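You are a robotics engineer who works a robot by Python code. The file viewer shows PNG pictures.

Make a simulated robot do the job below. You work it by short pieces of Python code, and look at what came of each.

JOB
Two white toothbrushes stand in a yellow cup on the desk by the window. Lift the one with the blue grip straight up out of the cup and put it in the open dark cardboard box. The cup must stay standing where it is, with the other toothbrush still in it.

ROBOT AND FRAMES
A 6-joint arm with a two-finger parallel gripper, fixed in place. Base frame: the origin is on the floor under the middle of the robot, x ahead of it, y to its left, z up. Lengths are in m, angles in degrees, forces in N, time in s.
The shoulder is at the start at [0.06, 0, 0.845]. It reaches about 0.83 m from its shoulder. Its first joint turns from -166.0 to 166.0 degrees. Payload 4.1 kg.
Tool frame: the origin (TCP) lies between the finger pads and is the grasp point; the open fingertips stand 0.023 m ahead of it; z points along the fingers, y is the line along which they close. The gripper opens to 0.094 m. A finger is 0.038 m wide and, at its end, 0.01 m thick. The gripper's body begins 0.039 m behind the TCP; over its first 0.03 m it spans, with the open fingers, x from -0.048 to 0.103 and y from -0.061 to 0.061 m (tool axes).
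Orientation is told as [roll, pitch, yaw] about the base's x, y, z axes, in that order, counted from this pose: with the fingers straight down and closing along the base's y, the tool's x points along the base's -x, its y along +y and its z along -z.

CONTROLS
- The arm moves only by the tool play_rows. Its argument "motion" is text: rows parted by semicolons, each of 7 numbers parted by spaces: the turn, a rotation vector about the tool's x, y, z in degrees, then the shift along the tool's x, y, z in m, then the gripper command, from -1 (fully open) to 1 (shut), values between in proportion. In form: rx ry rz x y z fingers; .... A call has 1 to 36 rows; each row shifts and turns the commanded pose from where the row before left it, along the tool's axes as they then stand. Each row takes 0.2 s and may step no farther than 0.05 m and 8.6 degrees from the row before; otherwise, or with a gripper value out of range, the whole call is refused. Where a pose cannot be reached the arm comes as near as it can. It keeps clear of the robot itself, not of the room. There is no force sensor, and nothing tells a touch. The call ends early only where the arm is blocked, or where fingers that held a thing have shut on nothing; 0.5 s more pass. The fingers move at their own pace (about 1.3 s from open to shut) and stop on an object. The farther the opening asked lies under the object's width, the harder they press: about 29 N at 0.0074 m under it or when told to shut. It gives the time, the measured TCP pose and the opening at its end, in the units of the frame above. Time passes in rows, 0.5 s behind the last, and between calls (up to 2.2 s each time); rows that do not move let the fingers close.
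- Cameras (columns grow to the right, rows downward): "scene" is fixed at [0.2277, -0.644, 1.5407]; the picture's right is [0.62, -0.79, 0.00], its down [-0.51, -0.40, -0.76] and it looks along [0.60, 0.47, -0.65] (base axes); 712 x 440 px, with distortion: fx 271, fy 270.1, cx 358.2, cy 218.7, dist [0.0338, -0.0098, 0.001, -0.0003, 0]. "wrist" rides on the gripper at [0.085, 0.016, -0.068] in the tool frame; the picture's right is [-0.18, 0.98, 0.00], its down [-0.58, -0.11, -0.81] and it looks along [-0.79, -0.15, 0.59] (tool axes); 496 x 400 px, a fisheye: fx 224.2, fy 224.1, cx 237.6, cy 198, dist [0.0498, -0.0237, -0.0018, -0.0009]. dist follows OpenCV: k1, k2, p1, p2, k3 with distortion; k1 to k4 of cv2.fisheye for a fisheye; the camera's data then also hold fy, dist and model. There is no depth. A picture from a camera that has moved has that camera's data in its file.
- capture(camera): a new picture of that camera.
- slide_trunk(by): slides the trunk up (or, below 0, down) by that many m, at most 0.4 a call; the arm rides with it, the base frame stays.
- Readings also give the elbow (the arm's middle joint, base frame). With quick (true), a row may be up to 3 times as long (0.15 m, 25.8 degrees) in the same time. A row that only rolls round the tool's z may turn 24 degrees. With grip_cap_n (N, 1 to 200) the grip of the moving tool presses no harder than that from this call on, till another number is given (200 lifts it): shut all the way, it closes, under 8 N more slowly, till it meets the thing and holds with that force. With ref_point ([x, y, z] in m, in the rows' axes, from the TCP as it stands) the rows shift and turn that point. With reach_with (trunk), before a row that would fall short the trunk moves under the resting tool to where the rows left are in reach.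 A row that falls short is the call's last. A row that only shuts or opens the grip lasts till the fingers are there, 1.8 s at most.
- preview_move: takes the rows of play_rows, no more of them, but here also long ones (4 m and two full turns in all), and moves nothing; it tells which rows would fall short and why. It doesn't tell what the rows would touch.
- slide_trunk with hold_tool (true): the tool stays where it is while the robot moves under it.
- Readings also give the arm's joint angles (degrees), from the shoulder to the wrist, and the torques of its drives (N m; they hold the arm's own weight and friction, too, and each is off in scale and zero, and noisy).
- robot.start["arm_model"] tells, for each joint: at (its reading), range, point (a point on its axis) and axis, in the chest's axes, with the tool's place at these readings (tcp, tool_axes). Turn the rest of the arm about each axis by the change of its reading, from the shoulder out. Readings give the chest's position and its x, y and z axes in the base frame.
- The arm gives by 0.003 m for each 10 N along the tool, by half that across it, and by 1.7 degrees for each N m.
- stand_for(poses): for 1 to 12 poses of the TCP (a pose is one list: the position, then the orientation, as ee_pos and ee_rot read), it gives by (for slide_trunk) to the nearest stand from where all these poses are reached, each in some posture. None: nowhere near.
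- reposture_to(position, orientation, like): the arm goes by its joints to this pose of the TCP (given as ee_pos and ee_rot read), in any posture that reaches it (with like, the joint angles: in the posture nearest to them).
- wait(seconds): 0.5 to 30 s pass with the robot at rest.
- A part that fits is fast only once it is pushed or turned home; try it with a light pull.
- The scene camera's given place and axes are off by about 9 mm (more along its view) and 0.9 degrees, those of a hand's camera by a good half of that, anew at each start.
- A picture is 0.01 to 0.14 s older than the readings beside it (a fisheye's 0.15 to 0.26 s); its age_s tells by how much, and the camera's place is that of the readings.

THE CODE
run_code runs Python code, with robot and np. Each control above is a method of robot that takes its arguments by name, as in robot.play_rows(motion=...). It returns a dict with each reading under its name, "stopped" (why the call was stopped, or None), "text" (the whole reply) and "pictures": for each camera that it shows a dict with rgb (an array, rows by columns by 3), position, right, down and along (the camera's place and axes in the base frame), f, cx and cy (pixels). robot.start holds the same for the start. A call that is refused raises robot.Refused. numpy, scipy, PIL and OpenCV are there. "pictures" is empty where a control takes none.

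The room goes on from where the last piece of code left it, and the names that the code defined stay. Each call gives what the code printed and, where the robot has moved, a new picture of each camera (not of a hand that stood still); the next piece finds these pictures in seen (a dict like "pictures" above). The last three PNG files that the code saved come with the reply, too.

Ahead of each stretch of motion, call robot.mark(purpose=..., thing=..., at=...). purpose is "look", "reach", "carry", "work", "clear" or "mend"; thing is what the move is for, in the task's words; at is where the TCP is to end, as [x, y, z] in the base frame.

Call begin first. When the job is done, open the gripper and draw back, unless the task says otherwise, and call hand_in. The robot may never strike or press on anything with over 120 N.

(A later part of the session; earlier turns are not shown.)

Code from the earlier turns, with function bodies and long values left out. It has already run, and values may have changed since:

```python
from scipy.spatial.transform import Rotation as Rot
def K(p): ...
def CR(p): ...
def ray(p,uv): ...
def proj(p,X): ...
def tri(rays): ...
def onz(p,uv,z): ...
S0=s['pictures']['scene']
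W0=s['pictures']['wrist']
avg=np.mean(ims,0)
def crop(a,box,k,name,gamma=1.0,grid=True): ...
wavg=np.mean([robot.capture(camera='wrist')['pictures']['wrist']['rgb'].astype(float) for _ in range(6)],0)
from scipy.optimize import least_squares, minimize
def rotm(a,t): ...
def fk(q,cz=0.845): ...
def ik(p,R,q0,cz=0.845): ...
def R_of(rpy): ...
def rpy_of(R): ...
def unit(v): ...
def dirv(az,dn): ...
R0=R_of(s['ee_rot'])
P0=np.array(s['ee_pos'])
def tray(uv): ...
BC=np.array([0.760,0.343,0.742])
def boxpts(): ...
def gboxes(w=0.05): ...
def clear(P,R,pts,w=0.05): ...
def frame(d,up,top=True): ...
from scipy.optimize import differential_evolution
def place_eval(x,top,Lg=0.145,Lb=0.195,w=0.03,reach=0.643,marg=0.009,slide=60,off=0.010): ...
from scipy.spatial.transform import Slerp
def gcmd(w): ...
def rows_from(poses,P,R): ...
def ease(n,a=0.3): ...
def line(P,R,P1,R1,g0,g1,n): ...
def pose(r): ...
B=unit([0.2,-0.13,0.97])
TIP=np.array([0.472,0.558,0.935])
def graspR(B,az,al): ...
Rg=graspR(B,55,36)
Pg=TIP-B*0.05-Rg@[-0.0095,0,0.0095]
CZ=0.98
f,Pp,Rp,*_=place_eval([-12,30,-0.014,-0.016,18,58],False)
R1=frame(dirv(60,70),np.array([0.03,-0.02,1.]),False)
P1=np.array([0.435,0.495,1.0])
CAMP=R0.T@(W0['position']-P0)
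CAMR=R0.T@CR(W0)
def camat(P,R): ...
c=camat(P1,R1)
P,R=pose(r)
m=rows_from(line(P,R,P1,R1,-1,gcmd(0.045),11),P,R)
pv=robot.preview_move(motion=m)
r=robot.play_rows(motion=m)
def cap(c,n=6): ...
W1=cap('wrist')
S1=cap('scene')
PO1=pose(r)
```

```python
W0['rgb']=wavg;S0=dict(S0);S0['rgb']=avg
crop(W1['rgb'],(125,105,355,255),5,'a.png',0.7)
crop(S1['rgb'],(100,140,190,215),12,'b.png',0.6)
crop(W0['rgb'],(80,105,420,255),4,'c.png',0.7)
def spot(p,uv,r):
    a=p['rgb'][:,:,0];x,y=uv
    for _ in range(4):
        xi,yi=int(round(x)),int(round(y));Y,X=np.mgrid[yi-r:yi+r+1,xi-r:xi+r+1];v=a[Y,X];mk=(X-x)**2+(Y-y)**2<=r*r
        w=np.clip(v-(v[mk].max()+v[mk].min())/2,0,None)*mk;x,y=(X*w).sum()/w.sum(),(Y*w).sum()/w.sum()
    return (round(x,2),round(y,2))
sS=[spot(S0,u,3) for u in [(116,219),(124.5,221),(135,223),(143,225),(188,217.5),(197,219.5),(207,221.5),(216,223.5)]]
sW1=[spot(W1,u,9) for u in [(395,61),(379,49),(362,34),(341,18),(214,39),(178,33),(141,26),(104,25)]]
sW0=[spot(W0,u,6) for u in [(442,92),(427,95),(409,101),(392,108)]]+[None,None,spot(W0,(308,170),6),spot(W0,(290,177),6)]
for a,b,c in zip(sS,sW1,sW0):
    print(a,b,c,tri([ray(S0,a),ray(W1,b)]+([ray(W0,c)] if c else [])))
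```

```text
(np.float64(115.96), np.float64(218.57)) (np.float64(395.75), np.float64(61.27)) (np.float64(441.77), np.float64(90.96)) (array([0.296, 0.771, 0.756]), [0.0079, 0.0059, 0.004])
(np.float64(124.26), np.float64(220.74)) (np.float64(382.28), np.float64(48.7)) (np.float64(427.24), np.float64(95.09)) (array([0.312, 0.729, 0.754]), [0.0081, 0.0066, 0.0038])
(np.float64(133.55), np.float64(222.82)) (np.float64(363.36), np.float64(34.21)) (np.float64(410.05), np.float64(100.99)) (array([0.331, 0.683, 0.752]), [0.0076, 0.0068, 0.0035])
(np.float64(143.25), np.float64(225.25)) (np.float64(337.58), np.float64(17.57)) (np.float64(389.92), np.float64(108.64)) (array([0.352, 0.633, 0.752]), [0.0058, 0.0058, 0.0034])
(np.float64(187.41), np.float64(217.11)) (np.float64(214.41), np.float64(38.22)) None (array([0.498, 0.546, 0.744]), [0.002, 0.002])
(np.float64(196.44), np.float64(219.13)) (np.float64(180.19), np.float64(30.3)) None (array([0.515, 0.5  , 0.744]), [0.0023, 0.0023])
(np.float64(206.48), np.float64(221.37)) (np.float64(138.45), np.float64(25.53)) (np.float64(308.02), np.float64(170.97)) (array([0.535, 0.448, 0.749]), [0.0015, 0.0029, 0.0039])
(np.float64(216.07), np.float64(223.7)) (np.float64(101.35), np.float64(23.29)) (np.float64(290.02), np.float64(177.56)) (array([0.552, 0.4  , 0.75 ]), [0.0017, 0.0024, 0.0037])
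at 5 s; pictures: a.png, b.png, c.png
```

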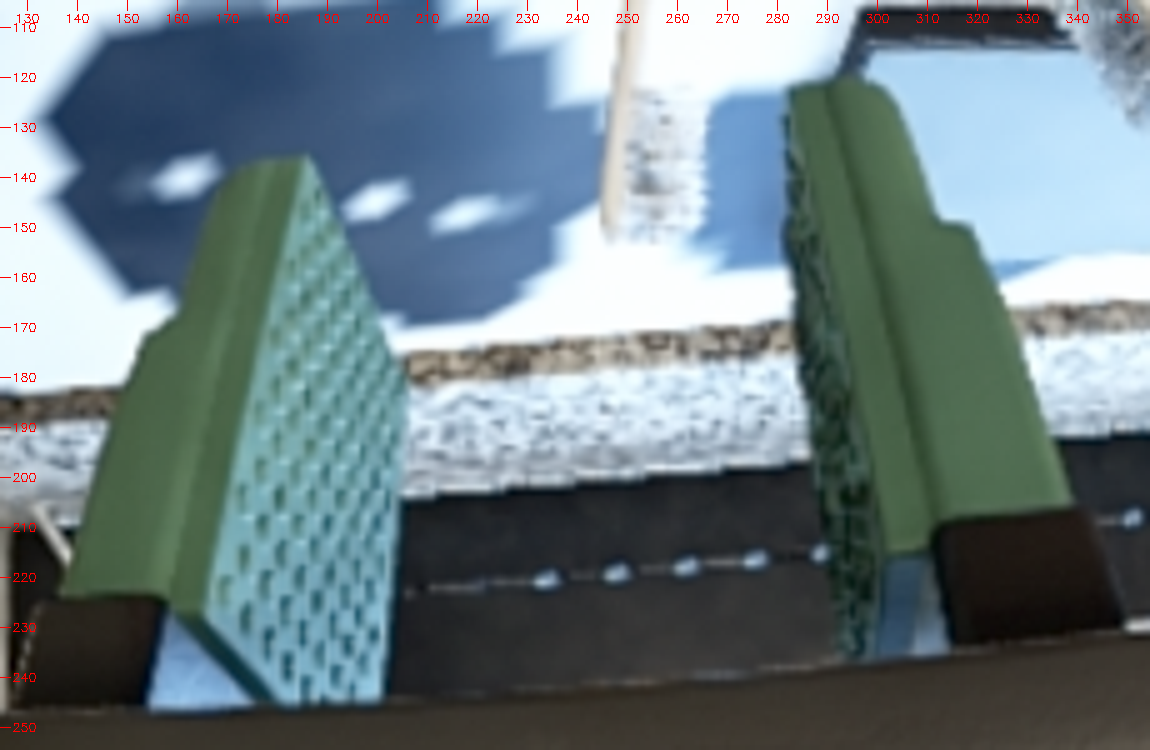

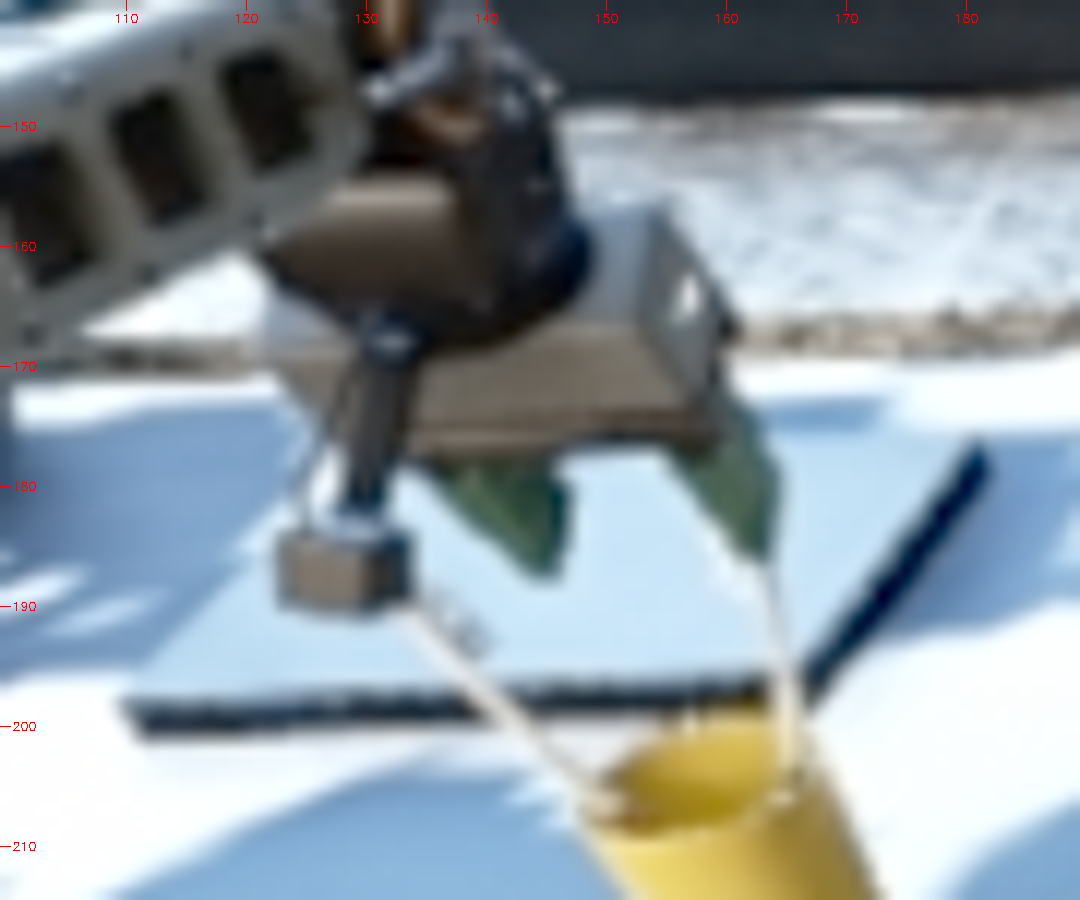

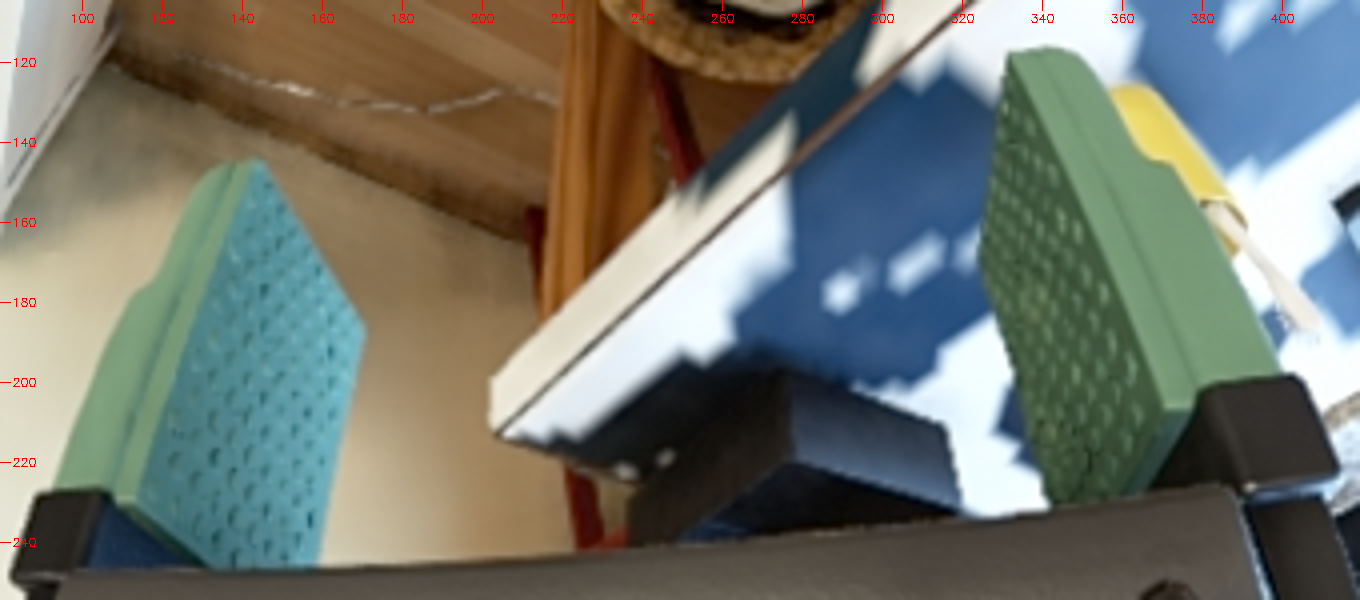

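```python
PO0=(P0,R0)
VIEWS={'W0':PO0,'W1':PO1}
WP={'W0':W0,'W1':W1}
def mk(base,pos,M):
    c={k:base[k] for k in('f','fy','cx','cy','dist','model')};c.update(position=pos,right=M[:,0],down=M[:,1],along=M[:,2]);return c
def wcam(x,P,R): return mk(W0,P+R@(CAMP+x[6:9]),R@Rot.from_rotvec(x[9:12]).as_matrix()@CAMR)
def cams(x):
    C={'S':mk(S0,S0['position']+x[0:3],Rot.from_rotvec(x[3:6]).as_matrix()@CR(S0))}
    for k,(P,R) in VIEWS.items(): C[k]=wcam(x,P,R)
    return C
PTS={}
for i in range(8):
    PTS['spot%d'%i]=dict(S=sS[i],W1=sW1[i],**({'W0':sW0[i]} if sW0[i] else {}))
PTS['book']=dict(S=(166,196.5),W0=(416.5,160.5),W1=(298,114))
PTS['rtip']=dict(S=(132.3,189.5),W0=(407.5,187),W1=(366.5,123.5))
PTS['btip']=dict(S=(162.2,182.8),W1=(246.5,152))
PTS['bgrip']=dict(S=(165.5,204),W1=(256.5,66))
PTS['rgrip']=dict(S=(151,207),W1=(308.5,50.5))
PTS['dcorner']=dict(S=(283,235),W0=(204,213.5))
FO=[('W0',0.0937,-1,'tn',(144,144.5)),('W0',0.0937,-1,'tf',(171,187)),('W0',0.0937,-1,'bn',(112.5,230)),('W0',0.0937,1,'tn',(331.5,118)),('W0',0.0937,1,'tf',(324,167)),('W0',0.0937,1,'bn',(370.7,206.8)),
('W1',0.0457,-1,'tn',(186,135.7)),('W1',0.0457,-1,'tf',(206,179)),('W1',0.0457,-1,'bn',(164.5,227.5)),('W1',0.0457,1,'tn',(282.3,122)),('W1',0.0457,1,'bn',(301.5,215.7))]
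SO=[(PO0,(0.019,-0.055,0.022),(60.1,233.2)),(PO0,(-0.019,-0.055,0.022),(77.9,226)),(PO1,(0.019,0.027,0.023),(144.6,187.5)),(PO1,(0.019,-0.027,0.023),(162.3,186.2))]
BO=[('S',-1,-1,1,(233,205)),('S',-1,1,1,(237.5,185.3)),('S',1,1,1,(286.5,180.3)),('S',1,-1,1,(287.5,199.5)),('S',-1,-1,0,(237.5,219)),
('W1',-1,-1,1,(38.5,92.5)),('W1',-1,-1,0,(57.5,53.5)),('W1',-1,1,1,(108.3,152.7)),('W1',-1,1,0,(115.3,117.5)),('W1',1,1,1,(34.5,174.8)),('W0',-1,-1,1,(278,219.5)),('W0',-1,1,0,(316,211))]
RIM=[('W1',u) for u in [(247.5,64),(250,54),(258,43.5),(270,35.5),(287,32),(302,35),(314,43),(319.5,54),(309,75),(296,83.5),(280,87),(264,84.5)]]+[('S',u) for u in [(148,206.5),(153,209.3),(160,208.3),(166.8,202),(162,199.2),(155,200.5)]]
def bundle():
    names=list(PTS);C=cams(np.zeros(12))
    x0=np.r_[np.zeros(12),0.019,-0.019,0.023,-0.03,0, 0.76,0.345,-0.73,0.114,0.08,0.085,0.74, 0.43,0.586,0.84,0.033,np.concatenate([tri([ray(C[k],u) for k,u in PTS[n].items()])[0] for n in names])]
    def f(x):
        C=cams(x);e=[x[0:3]/0.007,x[3:6]/0.011,x[6:9]/0.004,x[9:12]/0.006,(x[12:17]-[0.019,-0.019,0.023,-0.03,0])/[.0007,.0007,.0007,.01,.0007]]
        for v,w,sg,t,u in FO:
            P,R=VIEWS[v];e.append((proj(C[v],P+R@[x[12] if t[1]=='n' else x[13],sg*(w/2+x[16]),x[14] if t[0]=='t' else x[15]])-u)/1.)
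        for (P,R),l,u in SO: e.append((proj(C['S'],P+R@l)-u)/0.7)
        a=np.array([np.cos(x[19]),np.sin(x[19]),0]);b=np.array([-a[1],a[0],0])
        for v,i,j,k,u in BO: e.append((proj(C[v],np.array([x[17],x[18],x[23]+k*x[22]])+a*i*x[20]+b*j*x[21])-u)/1.)
        for v,u in RIM: e.append([(np.linalg.norm(onz(C[v],u,x[26])[:2]-x[24:26])-x[27])/(0.004 if v=='S' else 0.001)])
        for i,n in enumerate(names):
            X=x[28+3*i:31+3*i]
            for k,u in PTS[n].items(): e.append((proj(C[k],X)-u)/(0.6 if k=='S' else (2 if n[:4]=='spot' else 1.)))
            if n[:4]=='spot' or n=='dcorner': e.append([(X[2]-x[23])/0.001])
        return np.concatenate(e)
    r=least_squares(f,x0,loss='soft_l1',x_scale=0.01)
    x=r.x;sd=np.sqrt(np.diag(np.linalg.inv(r.jac.T@r.jac)))
    np.set_printoptions(precision=4)
    print('rms',np.sqrt(np.mean(r.fun**2)),'max',abs(r.fun).max());print('scene',x[:3],np.degrees(x[3:6]),'wrist',x[6:9],np.degrees(x[9:12]));print('finger',x[12:17]);print('box',x[17:24],sd[17:24]);print('rim',x[24:28],sd[24:28])
    X={n:x[28+3*i:31+3*i] for i,n in enumerate(names)}
    for i,n in enumerate(names):
        if n[:4]!='spot':print(n,X[n],sd[28+3*i:31+3*i])
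    return x,X
XB,X3=bundle()
```

```text
rms 0.5594560852673846 max 2.857828216626814
scene [-0.0123 -0.0016  0.0035] [ 0.0851 -1.0723  0.3698] wrist [-0.0028 -0.0013  0.0033] [ 0.1683 -0.2013 -0.1898]
finger [ 0.0188 -0.0177  0.023  -0.0286  0.001 ]
box [ 0.7668  0.3512 -0.6827  0.1142  0.0867  0.0776  0.7582] [0.0033 0.0023 0.0103 0.0016 0.0013 0.0017 0.0024]
rim [0.4237 0.5653 0.8599 0.0352] [0.0014 0.003  0.0035 0.0007]
book [0.5054 0.758  0.7754] [0.0036 0.0073 0.0055]
rtip [0.3787 0.5799 0.9501] [0.0011 0.0052 0.0031]
btip [0.4703 0.5473 0.9472] [0.0031 0.004  0.0029]
bgrip [0.4474 0.5529 0.8553] [0.0023 0.004  0.0049]
rgrip [0.3988 0.5746 0.8541] [0.0017 0.0058 0.0064]
dcorner [0.6833 0.1208 0.7578] [0.0043 0.0036 0.0026]
at 5 s; pictures: none, as the robot has not moved
```

```python
TIP=X3['btip'];B=unit(X3['btip']-X3['bgrip'])
Rg=graspR(B,62,38);Pg=TIP-B*0.05-Rg@[-0.0095,0,0.0095]
P2=Pg-Rg[:,2]*0.055
print(B,Pg,rpy_of(Rg),P2,ik(P2,Rg,r['joint angles'],CZ),ik(Pg,Rg,r['joint angles'],CZ))
P,R=pose(r)
m=rows_from(line(P,R,P2,Rg,gcmd(0.045),gcmd(0.045),6),P,R)
pv=robot.preview_move(motion=m);print(pv['text'])
if 'every row is in reach' in pv['text']:
    robot.mark(purpose='reach',thing='toothbrush with the blue grip',at=P2.tolist())
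    r=robot.play_rows(motion=m);print(r['text'])
    W2=cap('wrist');S2=cap('scene');PO2=pose(r)
    c=wcam(XB,*PO2)
    print({n:proj(c,X) for n,X in X3.items()})
    crop(W2['rgb'],(180,0,420,230),5,'a.png',0.9)
    crop(W2['rgb'],(0,0,180,200),5,'b.png',0.55)
    crop(S2['rgb'],(100,145,190,230),12,'c.png',0.6)
```

```text
[ 0.2412 -0.0595  0.9687] [0.4526 0.5383 0.9012] [ 16.7927 -33.3627  52.5771] [0.4476 0.5057 0.9451] (array([-47.1582,  39.4895,   0.    ,  75.8327,  33.4711,  37.706 , -32.4232]), np.float64(1.5061551661041694e-07)) (array([-49.0094,  48.1653,   0.    ,  68.4752,  33.3937,  35.689 , -31.3151]), np.float64(3.3078020056054013e-07))
every row is in reach
t: 6.7
ee_pos: [0.4488, 0.5046, 0.9461]
ee_rot: [16.8, -33.7, 52.6]
gripper_width: 0.0457
joint angles: [-47.0, 39.2, 0.0, 75.7, 33.5, 37.8, -32.5]
joint torques: [0.5, -16.46, -0.12, -6.42, 0.34, -0.33, -0.03]
elbow: [0.2145, 0.1658, 1.1944]
joints allow a turn about the tool's z of: [200.0, -140.0]
trunk travel left (down, up): [-0.41, 0.18]
chest position: [-0.0001, 0.0011, 0.9777]
chest axes: [[1.0, 0.0, 0.0001], [0.0, 1.0, -0.0001], [-0.0001, 0.0001, 1.0]]
{'spot0': array([368.3137,  26.0981]), 'spot1': array([356.2485,  15.2786]), 'spot2': array([338.6829,   2.3332]), 'spot3': array([313.9516, -14.0272]), 'spot4': array([162.5794,  25.3363]), 'spot5': array([116.1132,  24.9115]), 'spot6': array([60.8634, 31.369 ]), 'spot7': array([13.1898, 43.5601]), 'book': array([263.7365,  90.1457]), 'rtip': array([385.8389, 147.7441]), 'btip': array([251.0057, 194.0169]), 'bgrip': array([235.9068,  67.6479]), 'rgrip': array([300.6085,  42.8077]), 'dcorner': array([-80.9839, 161.3268])}
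at 7 s; pictures: scene, wrist, a.png, b.png, c.png
```

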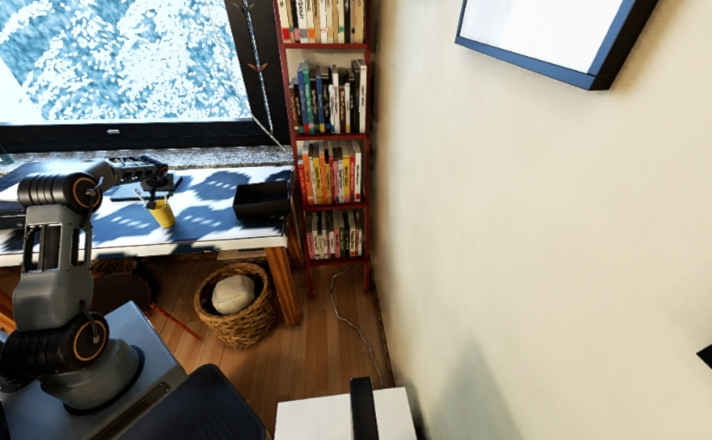

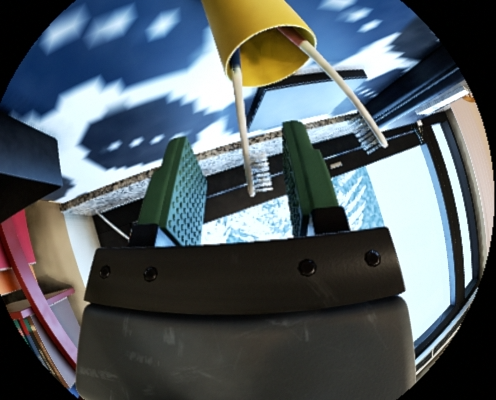

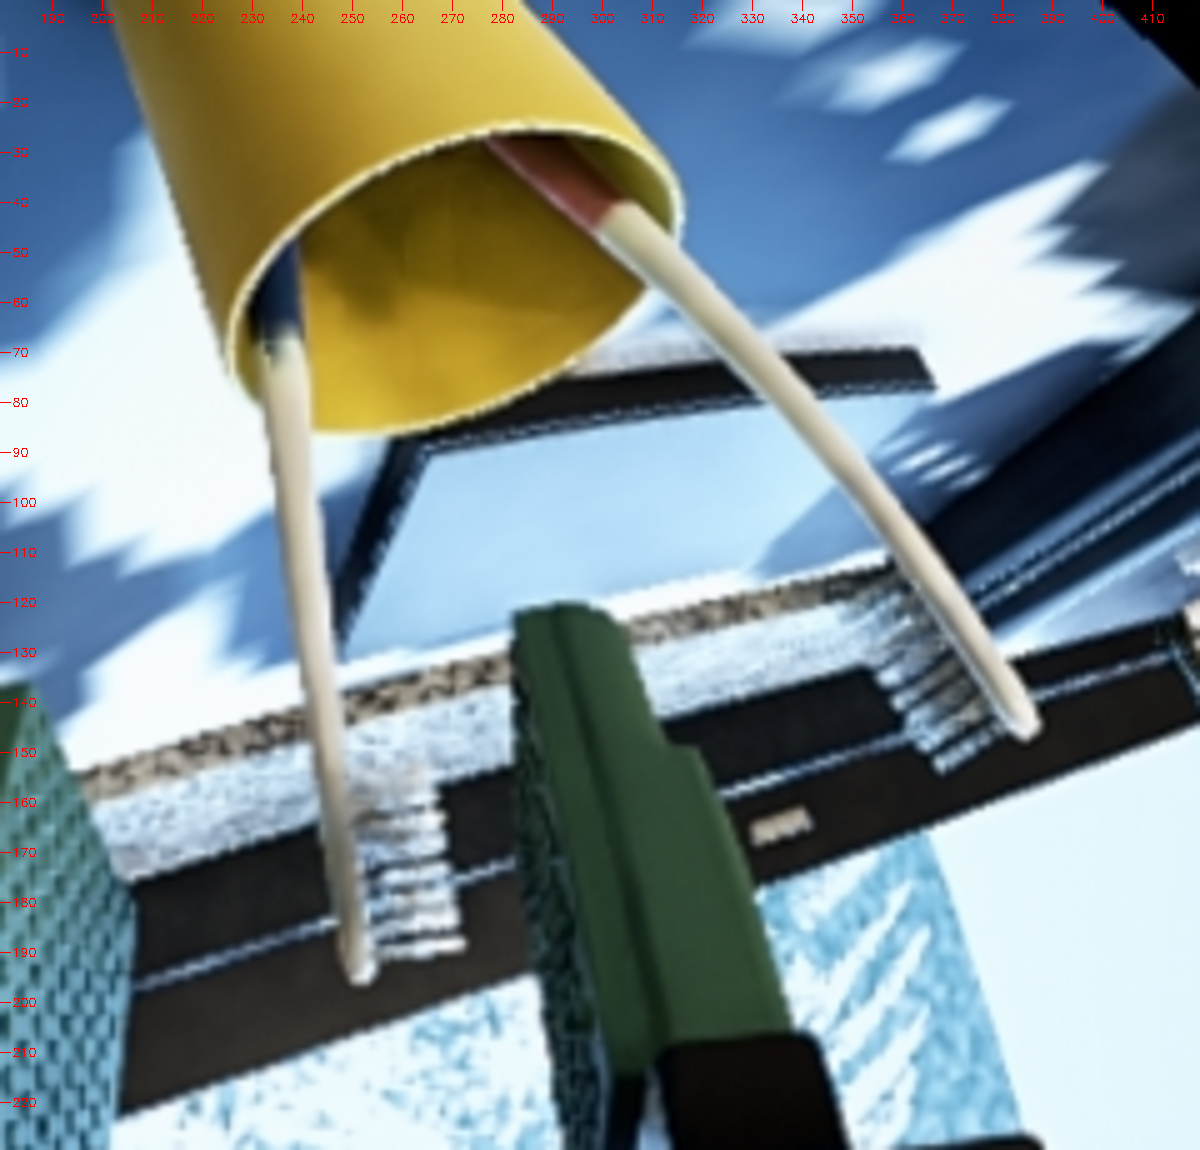

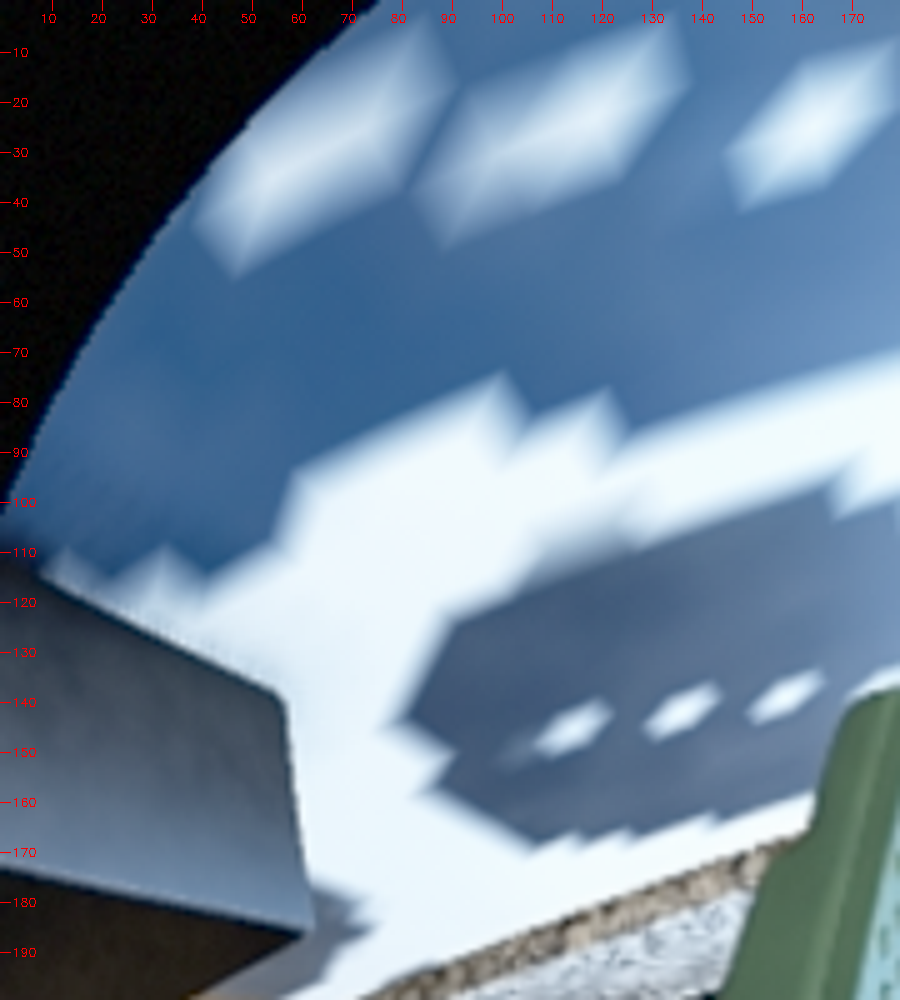

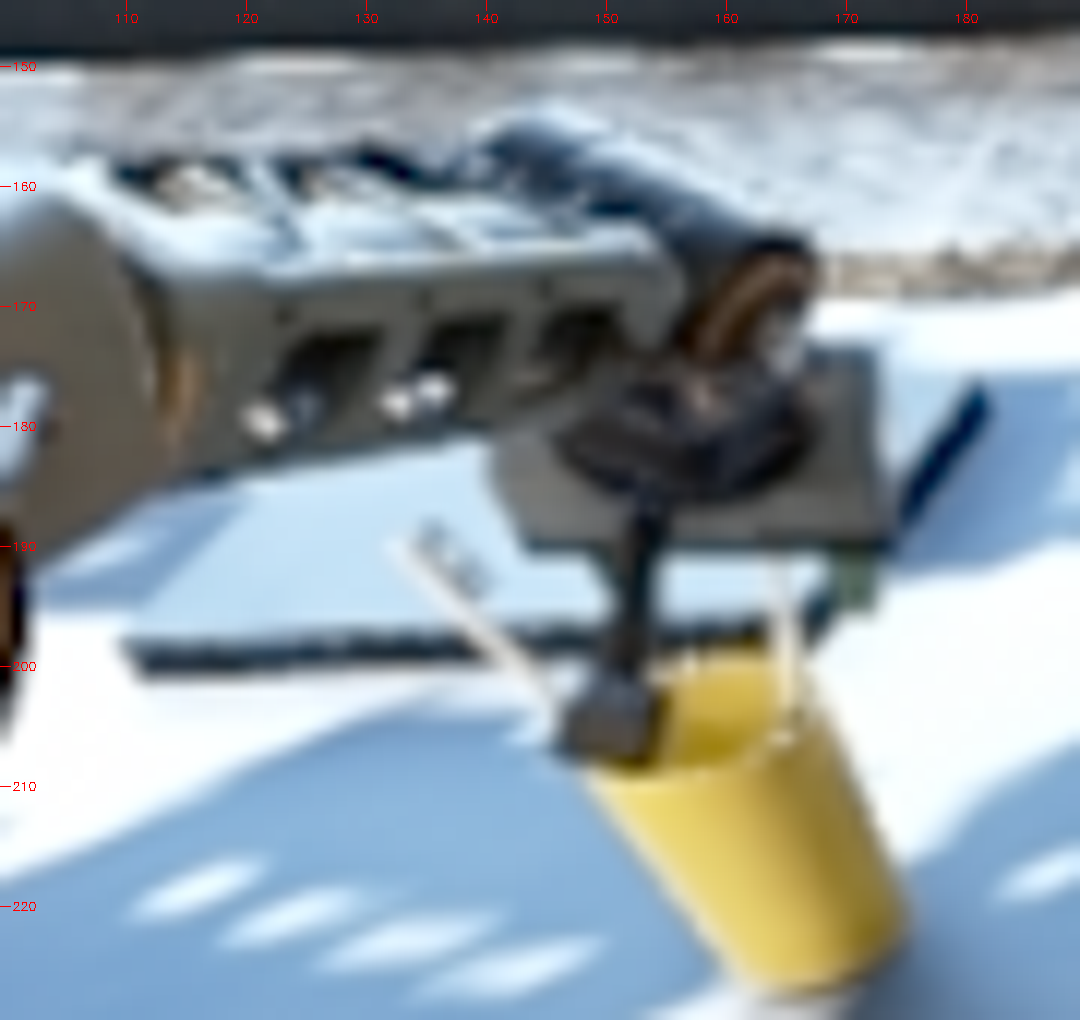

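```python
VIEWS['W2']=PO2
for n,u in dict(btip=(252,196),bgrip=(235.5,66),rtip=(386,146.7),rgrip=(302,43),book=(265,91),spot0=(369.3,25.3),spot1=(358.5,14),spot4=(162,24.5)).items(): PTS[n]['W2']=u
PTS['bhead']=dict(W1=(249,122.5),W2=(245.6,153))
PTS['spotA']=dict(W1=spot(W1,(161,140),6),W2=spot(W2,(114,145),6),S=spot(S0,(233,187),3))
PTS['spotB']=dict(W1=spot(W1,(200,145),6),W2=spot(W2,(157,139),6),S=spot(S0,(218,184),3))
BO+=[('W2',-1,1,1,(62.7,186)),('W2',-1,1,0,(56.8,139))]
RIM+=[('W2',u) for u in [(225,70),(229,55),(240,43),(260,30),(285,24.2),(305,28),(316,42),(295,70),(275,80.5),(250,86.3)]]
XB,X3=bundle()
TIP=X3['btip'];B=unit(X3['btip']-X3['bgrip'])
Rg=graspR(B,62,38);Pg=TIP-B*0.048-Rg@[-0.0095,0,0.0105]
print(B,Pg,rpy_of(Rg))
rim=np.array([[XB[24]+XB[27]*np.cos(t),XB[25]+XB[27]*np.sin(t),XB[26]] for t in np.linspace(0,6.28,60)])
red=np.array([X3['rgrip']+(X3['rtip']-X3['rgrip'])*t for t in np.linspace(0,1,20)])
print('clear rim',clear(Pg,Rg,rim,0.045),clear(Pg,Rg,rim,0.005),'red',clear(Pg,Rg,red,0.045))
for n in('btip','bhead','bgrip','rtip'):print(n,Rg.T@(X3[n]-Pg))
c=wcam(XB,*PO2)
for u in [(238,100),(240.6,120),(243.6,140)]:
    o,d=ray(c,u);X,_=tri([(o,d),(TIP,B)]);X=o+d*((X-o)@d);print('neck',Rg.T@(X-Pg))
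zb=XB[23]+0.006
Br=unit(X3['rtip']-X3['rgrip'])
print('blue end',TIP-B*(TIP[2]-zb)/B[2],(TIP[2]-zb)/B[2],'red end',X3['rtip']-Br*(X3['rtip'][2]-zb)/Br[2])
```

```text
rms 0.5597951024035275 max 2.8848065641010407
scene [-0.0099 -0.002   0.0047] [ 0.0269 -1.0608  0.508 ] wrist [-0.0031 -0.0015  0.0034] [ 0.1489 -0.1471 -0.2475]
finger [ 0.0187 -0.0177  0.023  -0.0286  0.001 ]
box [ 0.7668  0.352  -0.6802  0.1145  0.0868  0.0782  0.7578] [0.0028 0.0021 0.0092 0.0015 0.0011 0.0014 0.0018]
rim [0.4244 0.5677 0.8568 0.036 ] [0.0008 0.0013 0.001  0.0004]
book [0.5038 0.7566 0.7774] [0.0028 0.0065 0.0043]
rtip [0.3785 0.5804 0.9494] [0.0008 0.0023 0.001 ]
btip [0.4687 0.5452 0.9487] [0.0013 0.0019 0.001 ]
bgrip [0.4478 0.5542 0.8531] [0.0018 0.0035 0.0031]
rgrip [0.3981 0.573  0.8558] [0.0009 0.0031 0.0025]
dcorner [0.684  0.1213 0.7575] [0.0041 0.0035 0.0021]
bhead [0.4642 0.549  0.9195] [0.0015 0.0023 0.0013]
[ 0.2119 -0.0924  0.9729] [0.4525 0.537  0.9046] [ 16.5119 -35.8209  52.1576]
clear rim 0.018140122359419218 0.018140122359419218 red 0.02906083173382588
btip [-0.0391 -0.     -0.0273]
bhead [-0.0222 -0.0012 -0.0028]
bgrip [ 0.0215 -0.      0.0502]
rtip [-0.0172  0.0937 -0.0169]
neck [ 0.0036 -0.0015  0.0271]
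neck [-0.006  -0.0014  0.0147]
neck [-0.0152 -0.0011  0.0031]
blue end [0.4284 0.5627 0.7638] 0.19005481317958117 red end [0.4173 0.5656 0.7638]
at 7 s; pictures: none, as the robot has not moved
```

```python
Rg=graspR(B,62,37);Pg=TIP-B*0.0495-Rg@[-0.0095,0.0011,0.0100]
P,R=pose(r)
g=gcmd(0.045)
ps=line(P,R,Pg,Rg,g,g,5)+[(Pg,Rg,g),(Pg,Rg,1.0)]
m=rows_from(ps,P,R)
robot.mark(purpose='reach',thing='toothbrush with the blue grip',at=Pg.tolist())
r=robot.play_rows(motion=m,grip_cap_n=16);print(r['text'],Pg,rpy_of(Rg))
W3=cap('wrist');S3=cap('scene');PO3=pose(r)
c=wcam(XB,*PO3)
print({n:proj(c,X) for n,X in X3.items() if n[0] in 'br'})
crop(W3['rgb'],(170,20,430,260),4,'a.png',0.8)
crop(S3['rgb'],(100,145,190,235),10,'c.png',0.6)
```

```text
t: 10.7
ee_pos: [0.4543, 0.5378, 0.9019]
ee_rot: [16.5, -34.5, 52.4]
gripper_width: 0.005
joint angles: [-49.0, 47.4, 0.0, 69.4, 34.0, 34.3, -32.1]
joint torques: [-0.26, -17.51, -0.06, -5.88, 0.17, -0.5, 0.02]
elbow: [0.2286, 0.1911, 1.1622]
joints allow a turn about the tool's z of: [200.0, -140.0]
trunk travel left (down, up): [-0.41, 0.18]
chest position: [-0.0001, 0.0011, 0.9778]
chest axes: [[1.0, 0.0001, 0.0001], [-0.0001, 1.0, -0.0002], [-0.0001, 0.0002, 1.0]] [0.4533 0.537  0.9028] [ 16.3116 -34.8617  52.5039]
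{'book': array([268.6892, 104.3505]), 'rtip': array([422.7248, 219.8295]), 'btip': array([255.1957, 277.0673]), 'bgrip': array([235.4349,  99.6951]), 'rgrip': array([326.1444,  69.0954]), 'bhead': array([247.7281, 223.4931])}
at 11 s; pictures: scene, wrist, a.png, c.png
```

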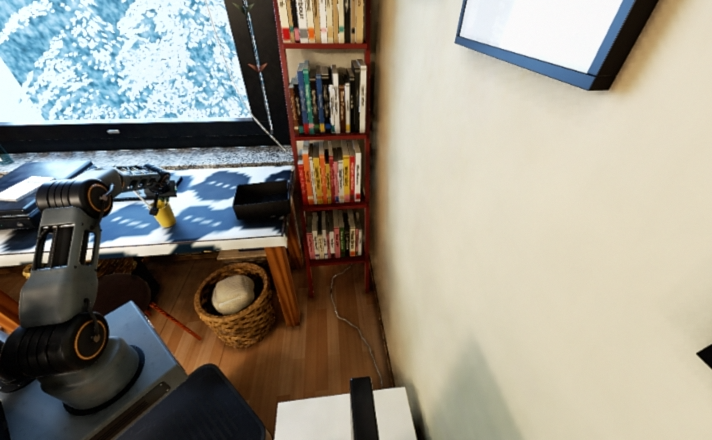

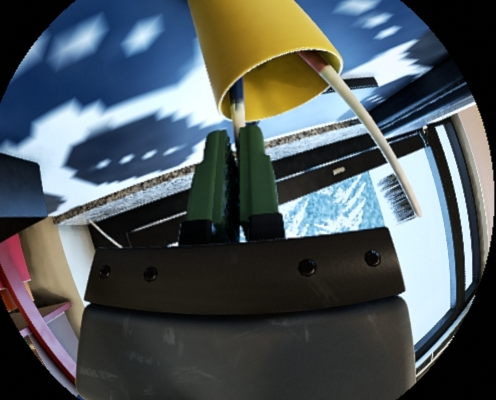

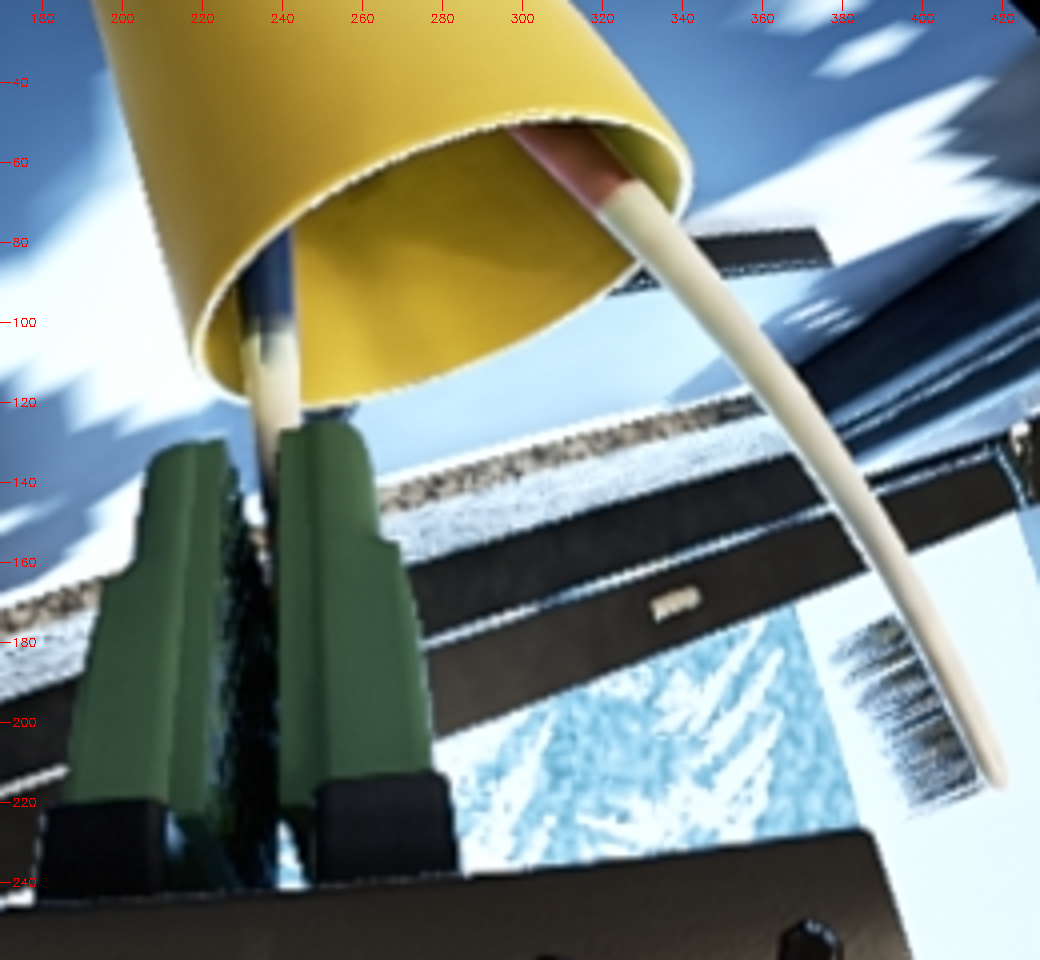

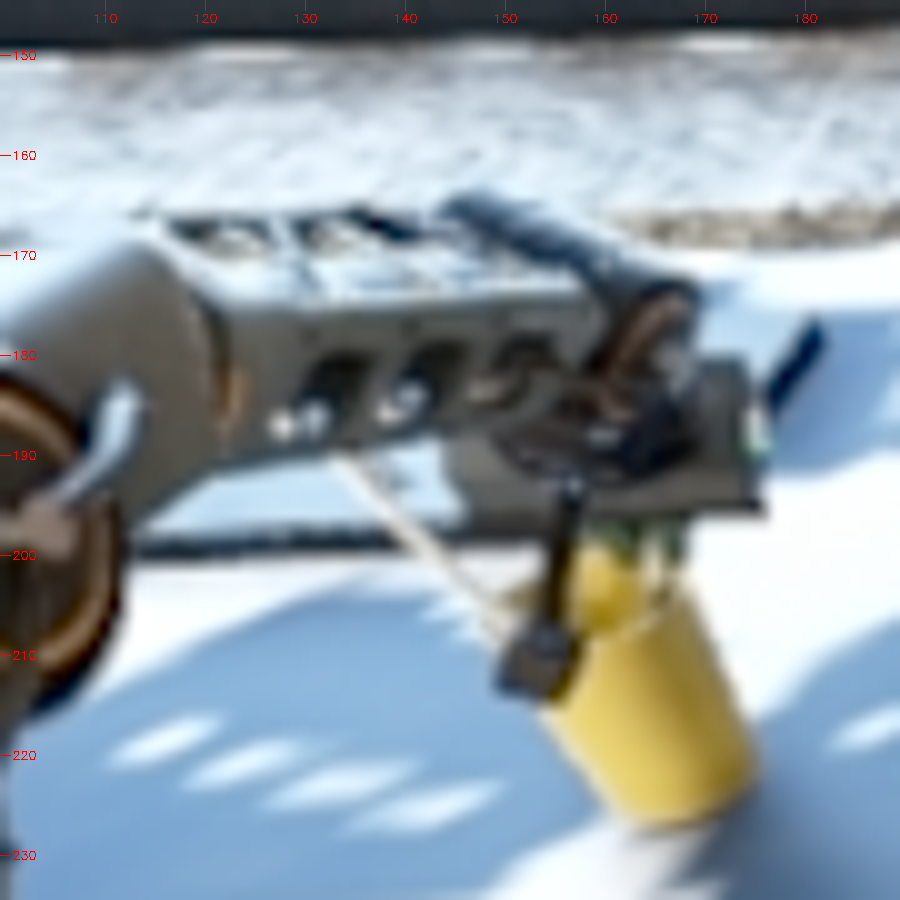

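```python
VIEWS['W3']=PO3
PTS['rtip']['W3']=(418.7,216.5);PTS['rgrip']['W3']=(324,67.3)
RIM+=[('W3',u) for u in [(218,108),(222,95),(240,76.5),(270,57),(305,48.3),(330,53),(341.5,65),(310,100),(280,114),(250,120.5)]]
XB,X3=bundle()
P,R=pose(r)
PL=P+[0,0,0.135]
m=rows_from(line(P,R,PL,R,1,1,9),P,R)
pv=robot.preview_move(motion=m);print(pv['text'])
if 'every row is in reach' in pv['text']:
    robot.mark(purpose='carry',thing='toothbrush with the blue grip',at=PL.tolist())
    r=robot.play_rows(motion=m);print(r['text'])
    W4=cap('wrist');S4=cap('scene');PO4=pose(r)
    crop(W4['rgb'],(180,0,360,160),6,'a.png',0.8)
    crop(S4['rgb'],(100,115,190,235),9,'c.png',0.7)
```

```text
rms 0.6044908850334303 max 2.8574525691765587
scene [-0.0106 -0.0023  0.0052] [ 0.0087 -1.0869  0.4854] wrist [-0.0029 -0.0013  0.0034] [ 0.2367 -0.1878 -0.2331]
finger [ 0.0188 -0.0177  0.023  -0.0286  0.001 ]
box [ 0.7672  0.3514 -0.6812  0.1145  0.0868  0.0783  0.7579] [0.0028 0.002  0.0092 0.0015 0.0011 0.0014 0.0018]
rim [0.4247 0.5671 0.8571 0.036 ] [0.0007 0.001  0.0007 0.0003]
book [0.5042 0.7566 0.7772] [0.0027 0.0064 0.0042]
rtip [0.3793 0.5838 0.9482] [0.0008 0.0014 0.0009]
btip [0.4687 0.5451 0.9487] [0.0013 0.0018 0.001 ]
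bgrip [0.448  0.5541 0.853 ] [0.0018 0.0035 0.0031]
rgrip [0.3987 0.5753 0.8533] [0.0008 0.0024 0.0015]
dcorner [0.6842 0.1207 0.7576] [0.004  0.0034 0.0021]
bhead [0.4643 0.5489 0.9195] [0.0016 0.0023 0.0013]
every row is in reach
t: 12.8
ee_pos: [0.4531, 0.538, 1.0382]
ee_rot: [16.4, -34.6, 52.5]
gripper_width: 0.0052
joint angles: [-49.1, 40.7, 0.0, 57.6, 23.9, 50.5, -18.7]
joint torques: [-0.28, -17.14, -0.12, -6.68, 0.33, -0.52, 0.05]
elbow: [0.2103, 0.1765, 1.1878]
joints allow a turn about the tool's z of: [190.0, -150.0]
trunk travel left (down, up): [-0.41, 0.18]
chest position: [0.0, 0.001, 0.9777]
chest axes: [[1.0, 0.0, 0.0001], [0.0, 1.0, -0.0001], [-0.0001, 0.0001, 1.0]]
at 13 s; pictures: scene, wrist, a.png, c.png
```

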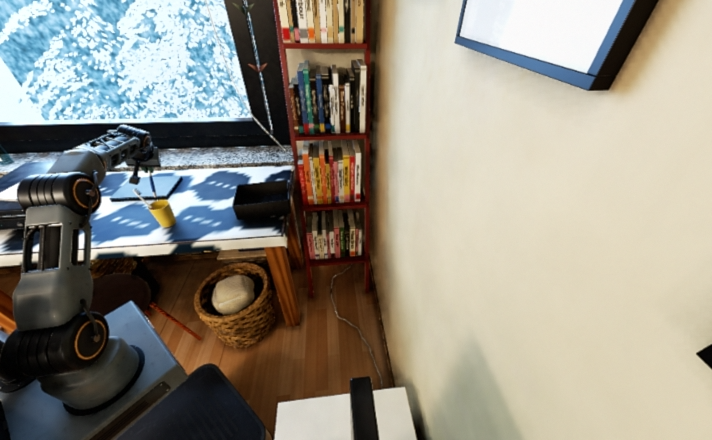

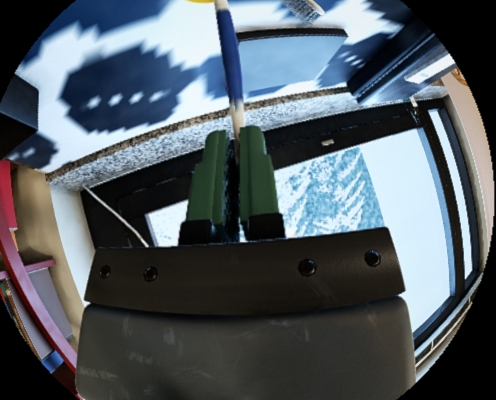

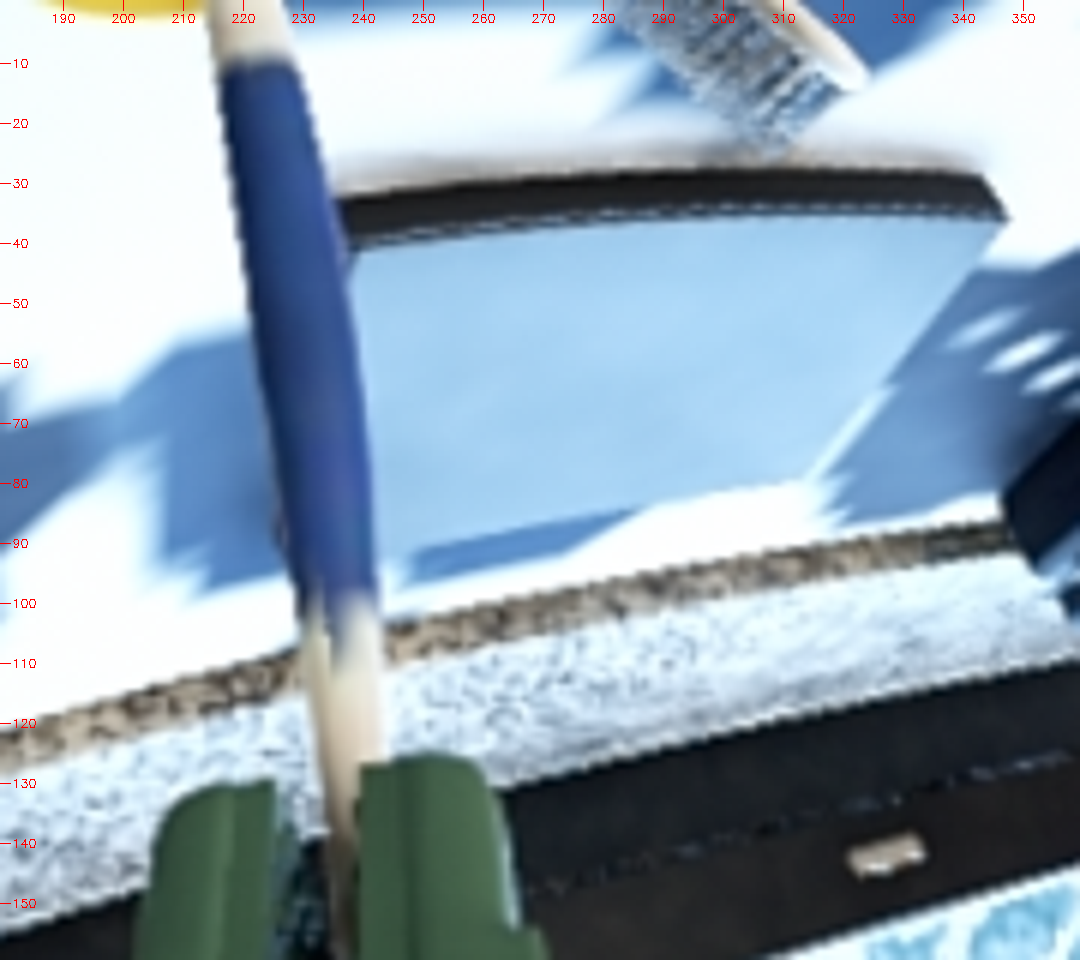

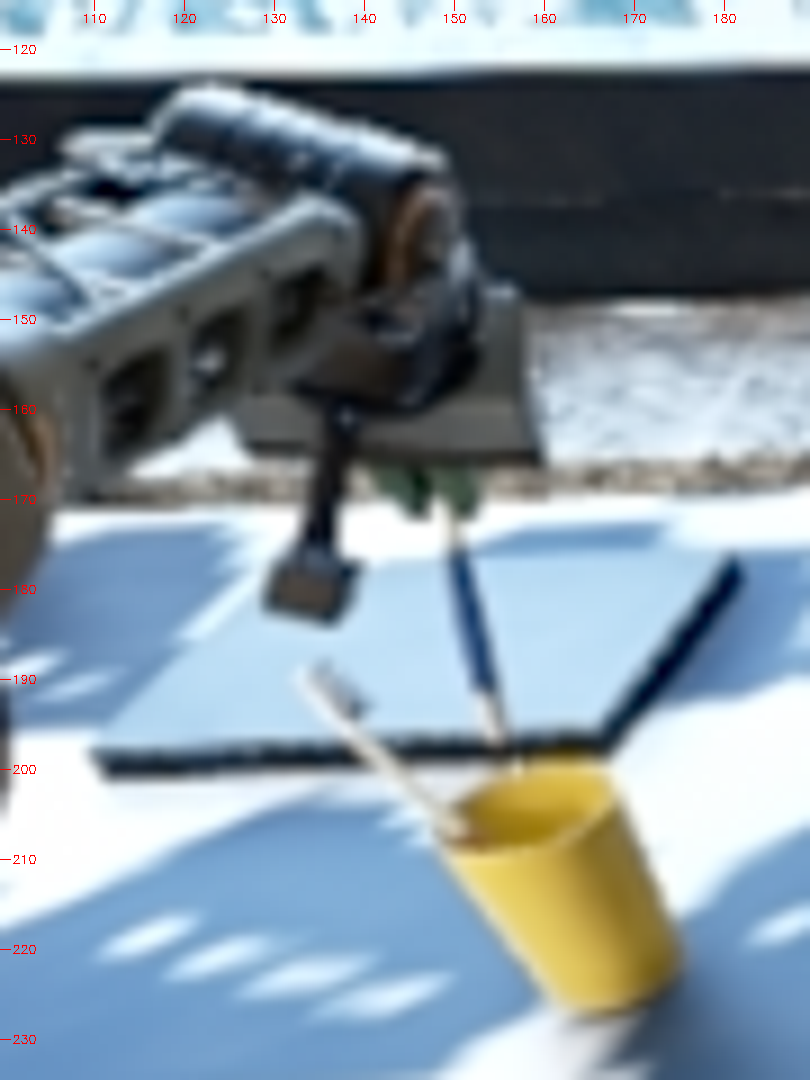

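```python
C=cams(XB);c4=wcam(XB,*PO4);P,R=PO4
tl=lambda X,PO=PO4:PO[1].T@(X-PO[0])
for n,a,b in[('grip top',(150.3,175.7),(236,100)),('grip end',(153.4,191.3),(222.3,9.5))]:
    X,e=tri([ray(C['S'],a),ray(c4,b)]);print(n,tl(X),e)
tipT=tl(X3['btip'],PO3);print('tip',tipT,'bgrip',tl(X3['bgrip'],PO3))
endT=tl(np.array([0.4284,0.5627,0.7625]),PO3);print('end',endT,proj(C['S'],P+R@endT))
print('rtip',proj(c4,X3['rtip']))
endT=endT+[0,0.002,0]
BC=np.array([XB[17],XB[18],XB[23]]);Ba=np.array([np.cos(XB[19]),np.sin(XB[19]),0]);Bb=np.array([-Ba[1],Ba[0],0]);HL,HW,BH=XB[20:23];BP=boxpts()
def bco(X): return np.array([(X-BC)@Ba,(X-BC)@Bb,X[2]-BC[2]])
def place2(x,reach=0.641,marg=0.012,slide=66,w=0.035):
    azH,inc,ca,cb,rho=x
    hT=unit(endT-tipT);Lb=np.linalg.norm(endT-tipT);yT=unit(np.array([0,1.,0])-hT*hT[1])
    h0=dirv(azH,0);H=dirv(azH,inc);c=BC+Ba*ca+Bb*cb;e=c+h0*Lb/2;t=c-h0*Lb/2
    y=rotm(H,np.radians(rho))@dirv(azH-90,0)
    R=np.array([H,y,np.cross(H,y)]).T@np.array([hT,yT,np.cross(hT,yT)])
    P=e+[0,0,0.008]-R@endT;W=P-0.177*R[:,2]
    pen=max(0,max(abs(bco(e)[0]),abs(bco(t)[0]))-(HL-0.023))+max(0,max(abs(bco(e)[1]),abs(bco(t)[1]))-(HW-0.033))
    pen+=max(0,np.linalg.norm(W-[0.06,0,CZ])-reach)+max(0,marg-clear(P,R,BP,w))+max(0,slide-(90-abs(rho)))*0.002
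    return inc+3000*pen,P,R,pen,bco(e),bco(t)
for sl in(60,68,75,85):
    o=differential_evolution(lambda x:place2(x,slide=sl)[0],[(-50,20),(15,55),(-.03,.03),(-.05,.03),(-40,40)],seed=1,maxiter=90,popsize=12,polish=False,tol=1e-3)
    f,Pp,Rp,pen,e,t=place2(o.x,slide=sl);print(sl,o.x,Pp,rpy_of(Rp),pen,e,t,ik(Pp,Rp,[-28,75,0,35,0,50,-120],CZ)[0])
```

```text
grip top [0.0183 0.0013 0.0525] [0.0007, 0.0007]
grip end [0.0645 0.0005 0.0997] [0.0002, 0.0002]
tip [-0.0386  0.0019 -0.031 ] bgrip [0.0202 0.0015 0.0478]
end [0.0757 0.001  0.1224] [154.4864 196.1095]
rtip [321.6134  11.0852]
60 [-21.109   24.2171   0.0005  -0.0273  29.9933] [0.7206 0.3368 0.8355] [-29.8401  22.9578 133.2751] 0.0162882128483236 [0.0915 0.0021 0.    ] [-0.0906 -0.0568  0.    ] [-29.9534  72.2443   0.      34.7679 -19.7137  39.5356 -98.0106]
68 [-15.2774  19.5118  -0.0039  -0.0208  21.9961] [0.7162 0.3445 0.8254] [-24.2368  30.1768 144.6043] 0.025705758462436144 [0.0836 0.0177 0.    ] [-0.0915 -0.0594  0.    ] [ -31.2376   73.328     0.       34.7392  -24.1333   39.1451 -105.6223]
75 [-9.6453 15.9052 -0.0081 -0.014  15.0026] [0.7136 0.3511 0.8173] [-17.9426  35.6071 155.7914] 0.03319922919045744 [0.0752 0.033  0.    ] [-0.0915 -0.0609  0.    ] [ -32.2314   74.2978    0.       34.7249  -28.0174   38.3463 -112.2647]
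85 [ 1.7047 15.0773 -0.019  -0.0063  4.9905] [0.7089 0.3584 0.8153] [ -6.2289  38.0572 176.8614] 0.039956425020988576 [0.0535 0.0561 0.    ] [-0.0915 -0.0687  0.    ] [ -32.6119   74.3263    0.       34.7242  -25.8839   38.2326 -130.601 ]
at 13 s; pictures: none, as the robot has not moved
```

```python
def place2(x,reach=0.646,marg=0.011,slide=66,w=0.03,ma=0.016,mb=0.022):
    azH,inc,ca,cb,rho=x
    hT=unit(endT-tipT);Lb=np.linalg.norm(endT-tipT);yT=unit(np.array([0,1.,0])-hT*hT[1])
    h0=dirv(azH,0);H=dirv(azH,inc);c=BC+Ba*ca+Bb*cb;e=c+h0*Lb/2;t=c-h0*Lb/2
    y=rotm(H,np.radians(rho))@dirv(azH-90,0)
    R=np.array([H,y,np.cross(H,y)]).T@np.array([hT,yT,np.cross(hT,yT)])
    P=e+[0,0,0.008]-R@endT;W=P-0.177*R[:,2]
    pen=max(0,max(abs(bco(e)[0]),abs(bco(t)[0]))-(HL-ma))+max(0,max(abs(bco(e)[1]),abs(bco(t)[1]))-(HW-mb))
    rc=np.linalg.norm(W-[0.06,0,CZ]);cl=clear(P,R,BP,w)
    pen+=max(0,rc-reach)+3*max(0,marg-cl)+max(0,slide-(90-abs(rho)))*0.004
    return inc+3000*pen,P,R,(round(pen,4),round(rc,4),round(cl,4)),bco(e),bco(t)
for sl in(55,60,65,70,75):
    o=differential_evolution(lambda x:place2(x,slide=sl)[0],[(-50,20),(15,55),(-.03,.03),(-.06,.03),(-40,40)],seed=1,maxiter=90,popsize=12,polish=False,tol=1e-3)
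    f,Pp,Rp,pen,e,t=place2(o.x,slide=sl);print(sl,o.x,Pp,rpy_of(Rp),np.array(pen),'\n   end',e,'tipland',t,'tipnow',bco(Pp+Rp@tipT),ik(Pp,Rp,[-28,75,0,35,0,50,-120],CZ)[0].round(0),Rp[:,1])
```

```text
55 [-18.7783  28.2689  -0.0035  -0.0317  28.6162] [0.7196 0.3332 0.8443] [-26.8134  19.7953 137.3189] [0.     0.6459 0.011 ] 
   end [0.0863 0.0014 0.    ] tipland [-0.0932 -0.0648  0.    ] tipnow [-0.0718 -0.0569  0.0986] [ -29.   73.    0.   30.  -12.   46. -108.] [-0.4927 -0.7597 -0.4244]
60 [-19.7717  28.3568  -0.0081  -0.0333  27.2958] [0.7153 0.3356 0.8446] [-25.6411  20.1761 137.3525] [0.    0.646 0.011] 
   end [ 0.0822 -0.0017  0.    ] tipland [-0.0984 -0.0648  0.    ] tipnow [-0.0768 -0.0573  0.0989] [ -29.   73.    0.   30.  -13.   47. -106.] [-0.501  -0.7642 -0.4062]
65 [-19.5905  27.9545  -0.0083  -0.033   24.9999] [0.715  0.3364 0.8439] [-23.7955  21.3077 139.271 ] [0.0028 0.6488 0.011 ] 
   end [ 0.0819 -0.0012  0.    ] tipland [-0.0985 -0.0648  0.    ] tipnow [-0.0775 -0.0574  0.0977] [ -30.   75.    0.   26.  -13.   50. -108.] [-0.4859 -0.789  -0.3759]
70 [-19.3946  27.1407  -0.0084  -0.0327  20.0011] [0.7145 0.338  0.8424] [-19.5563  23.5324 143.3977] [0.0092 0.6552 0.011 ] 
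   end [ 0.0817 -0.0005  0.    ] tipland [-0.0985 -0.0648  0.    ] tipnow [-0.0787 -0.0578  0.0953] [ -30.   82.    0.   13.  -15.   58. -112.] [-0.4546 -0.8362 -0.3069]
75 [-19.4199  26.3735  -0.0084  -0.0328  14.9955] [0.7139 0.3393 0.8409] [-15.0358  25.441  147.5018] [0.0157 0.6616 0.011 ] 
   end [ 0.0817 -0.0007  0.    ] tipland [-0.0985 -0.0649  0.    ] tipnow [-0.0798 -0.0582  0.093 ] [ -31.   82.    0.   13.  -17.   59. -115.] [-0.4249 -0.8744 -0.2343]
at 13 s; pictures: none, as the robot has not moved
```

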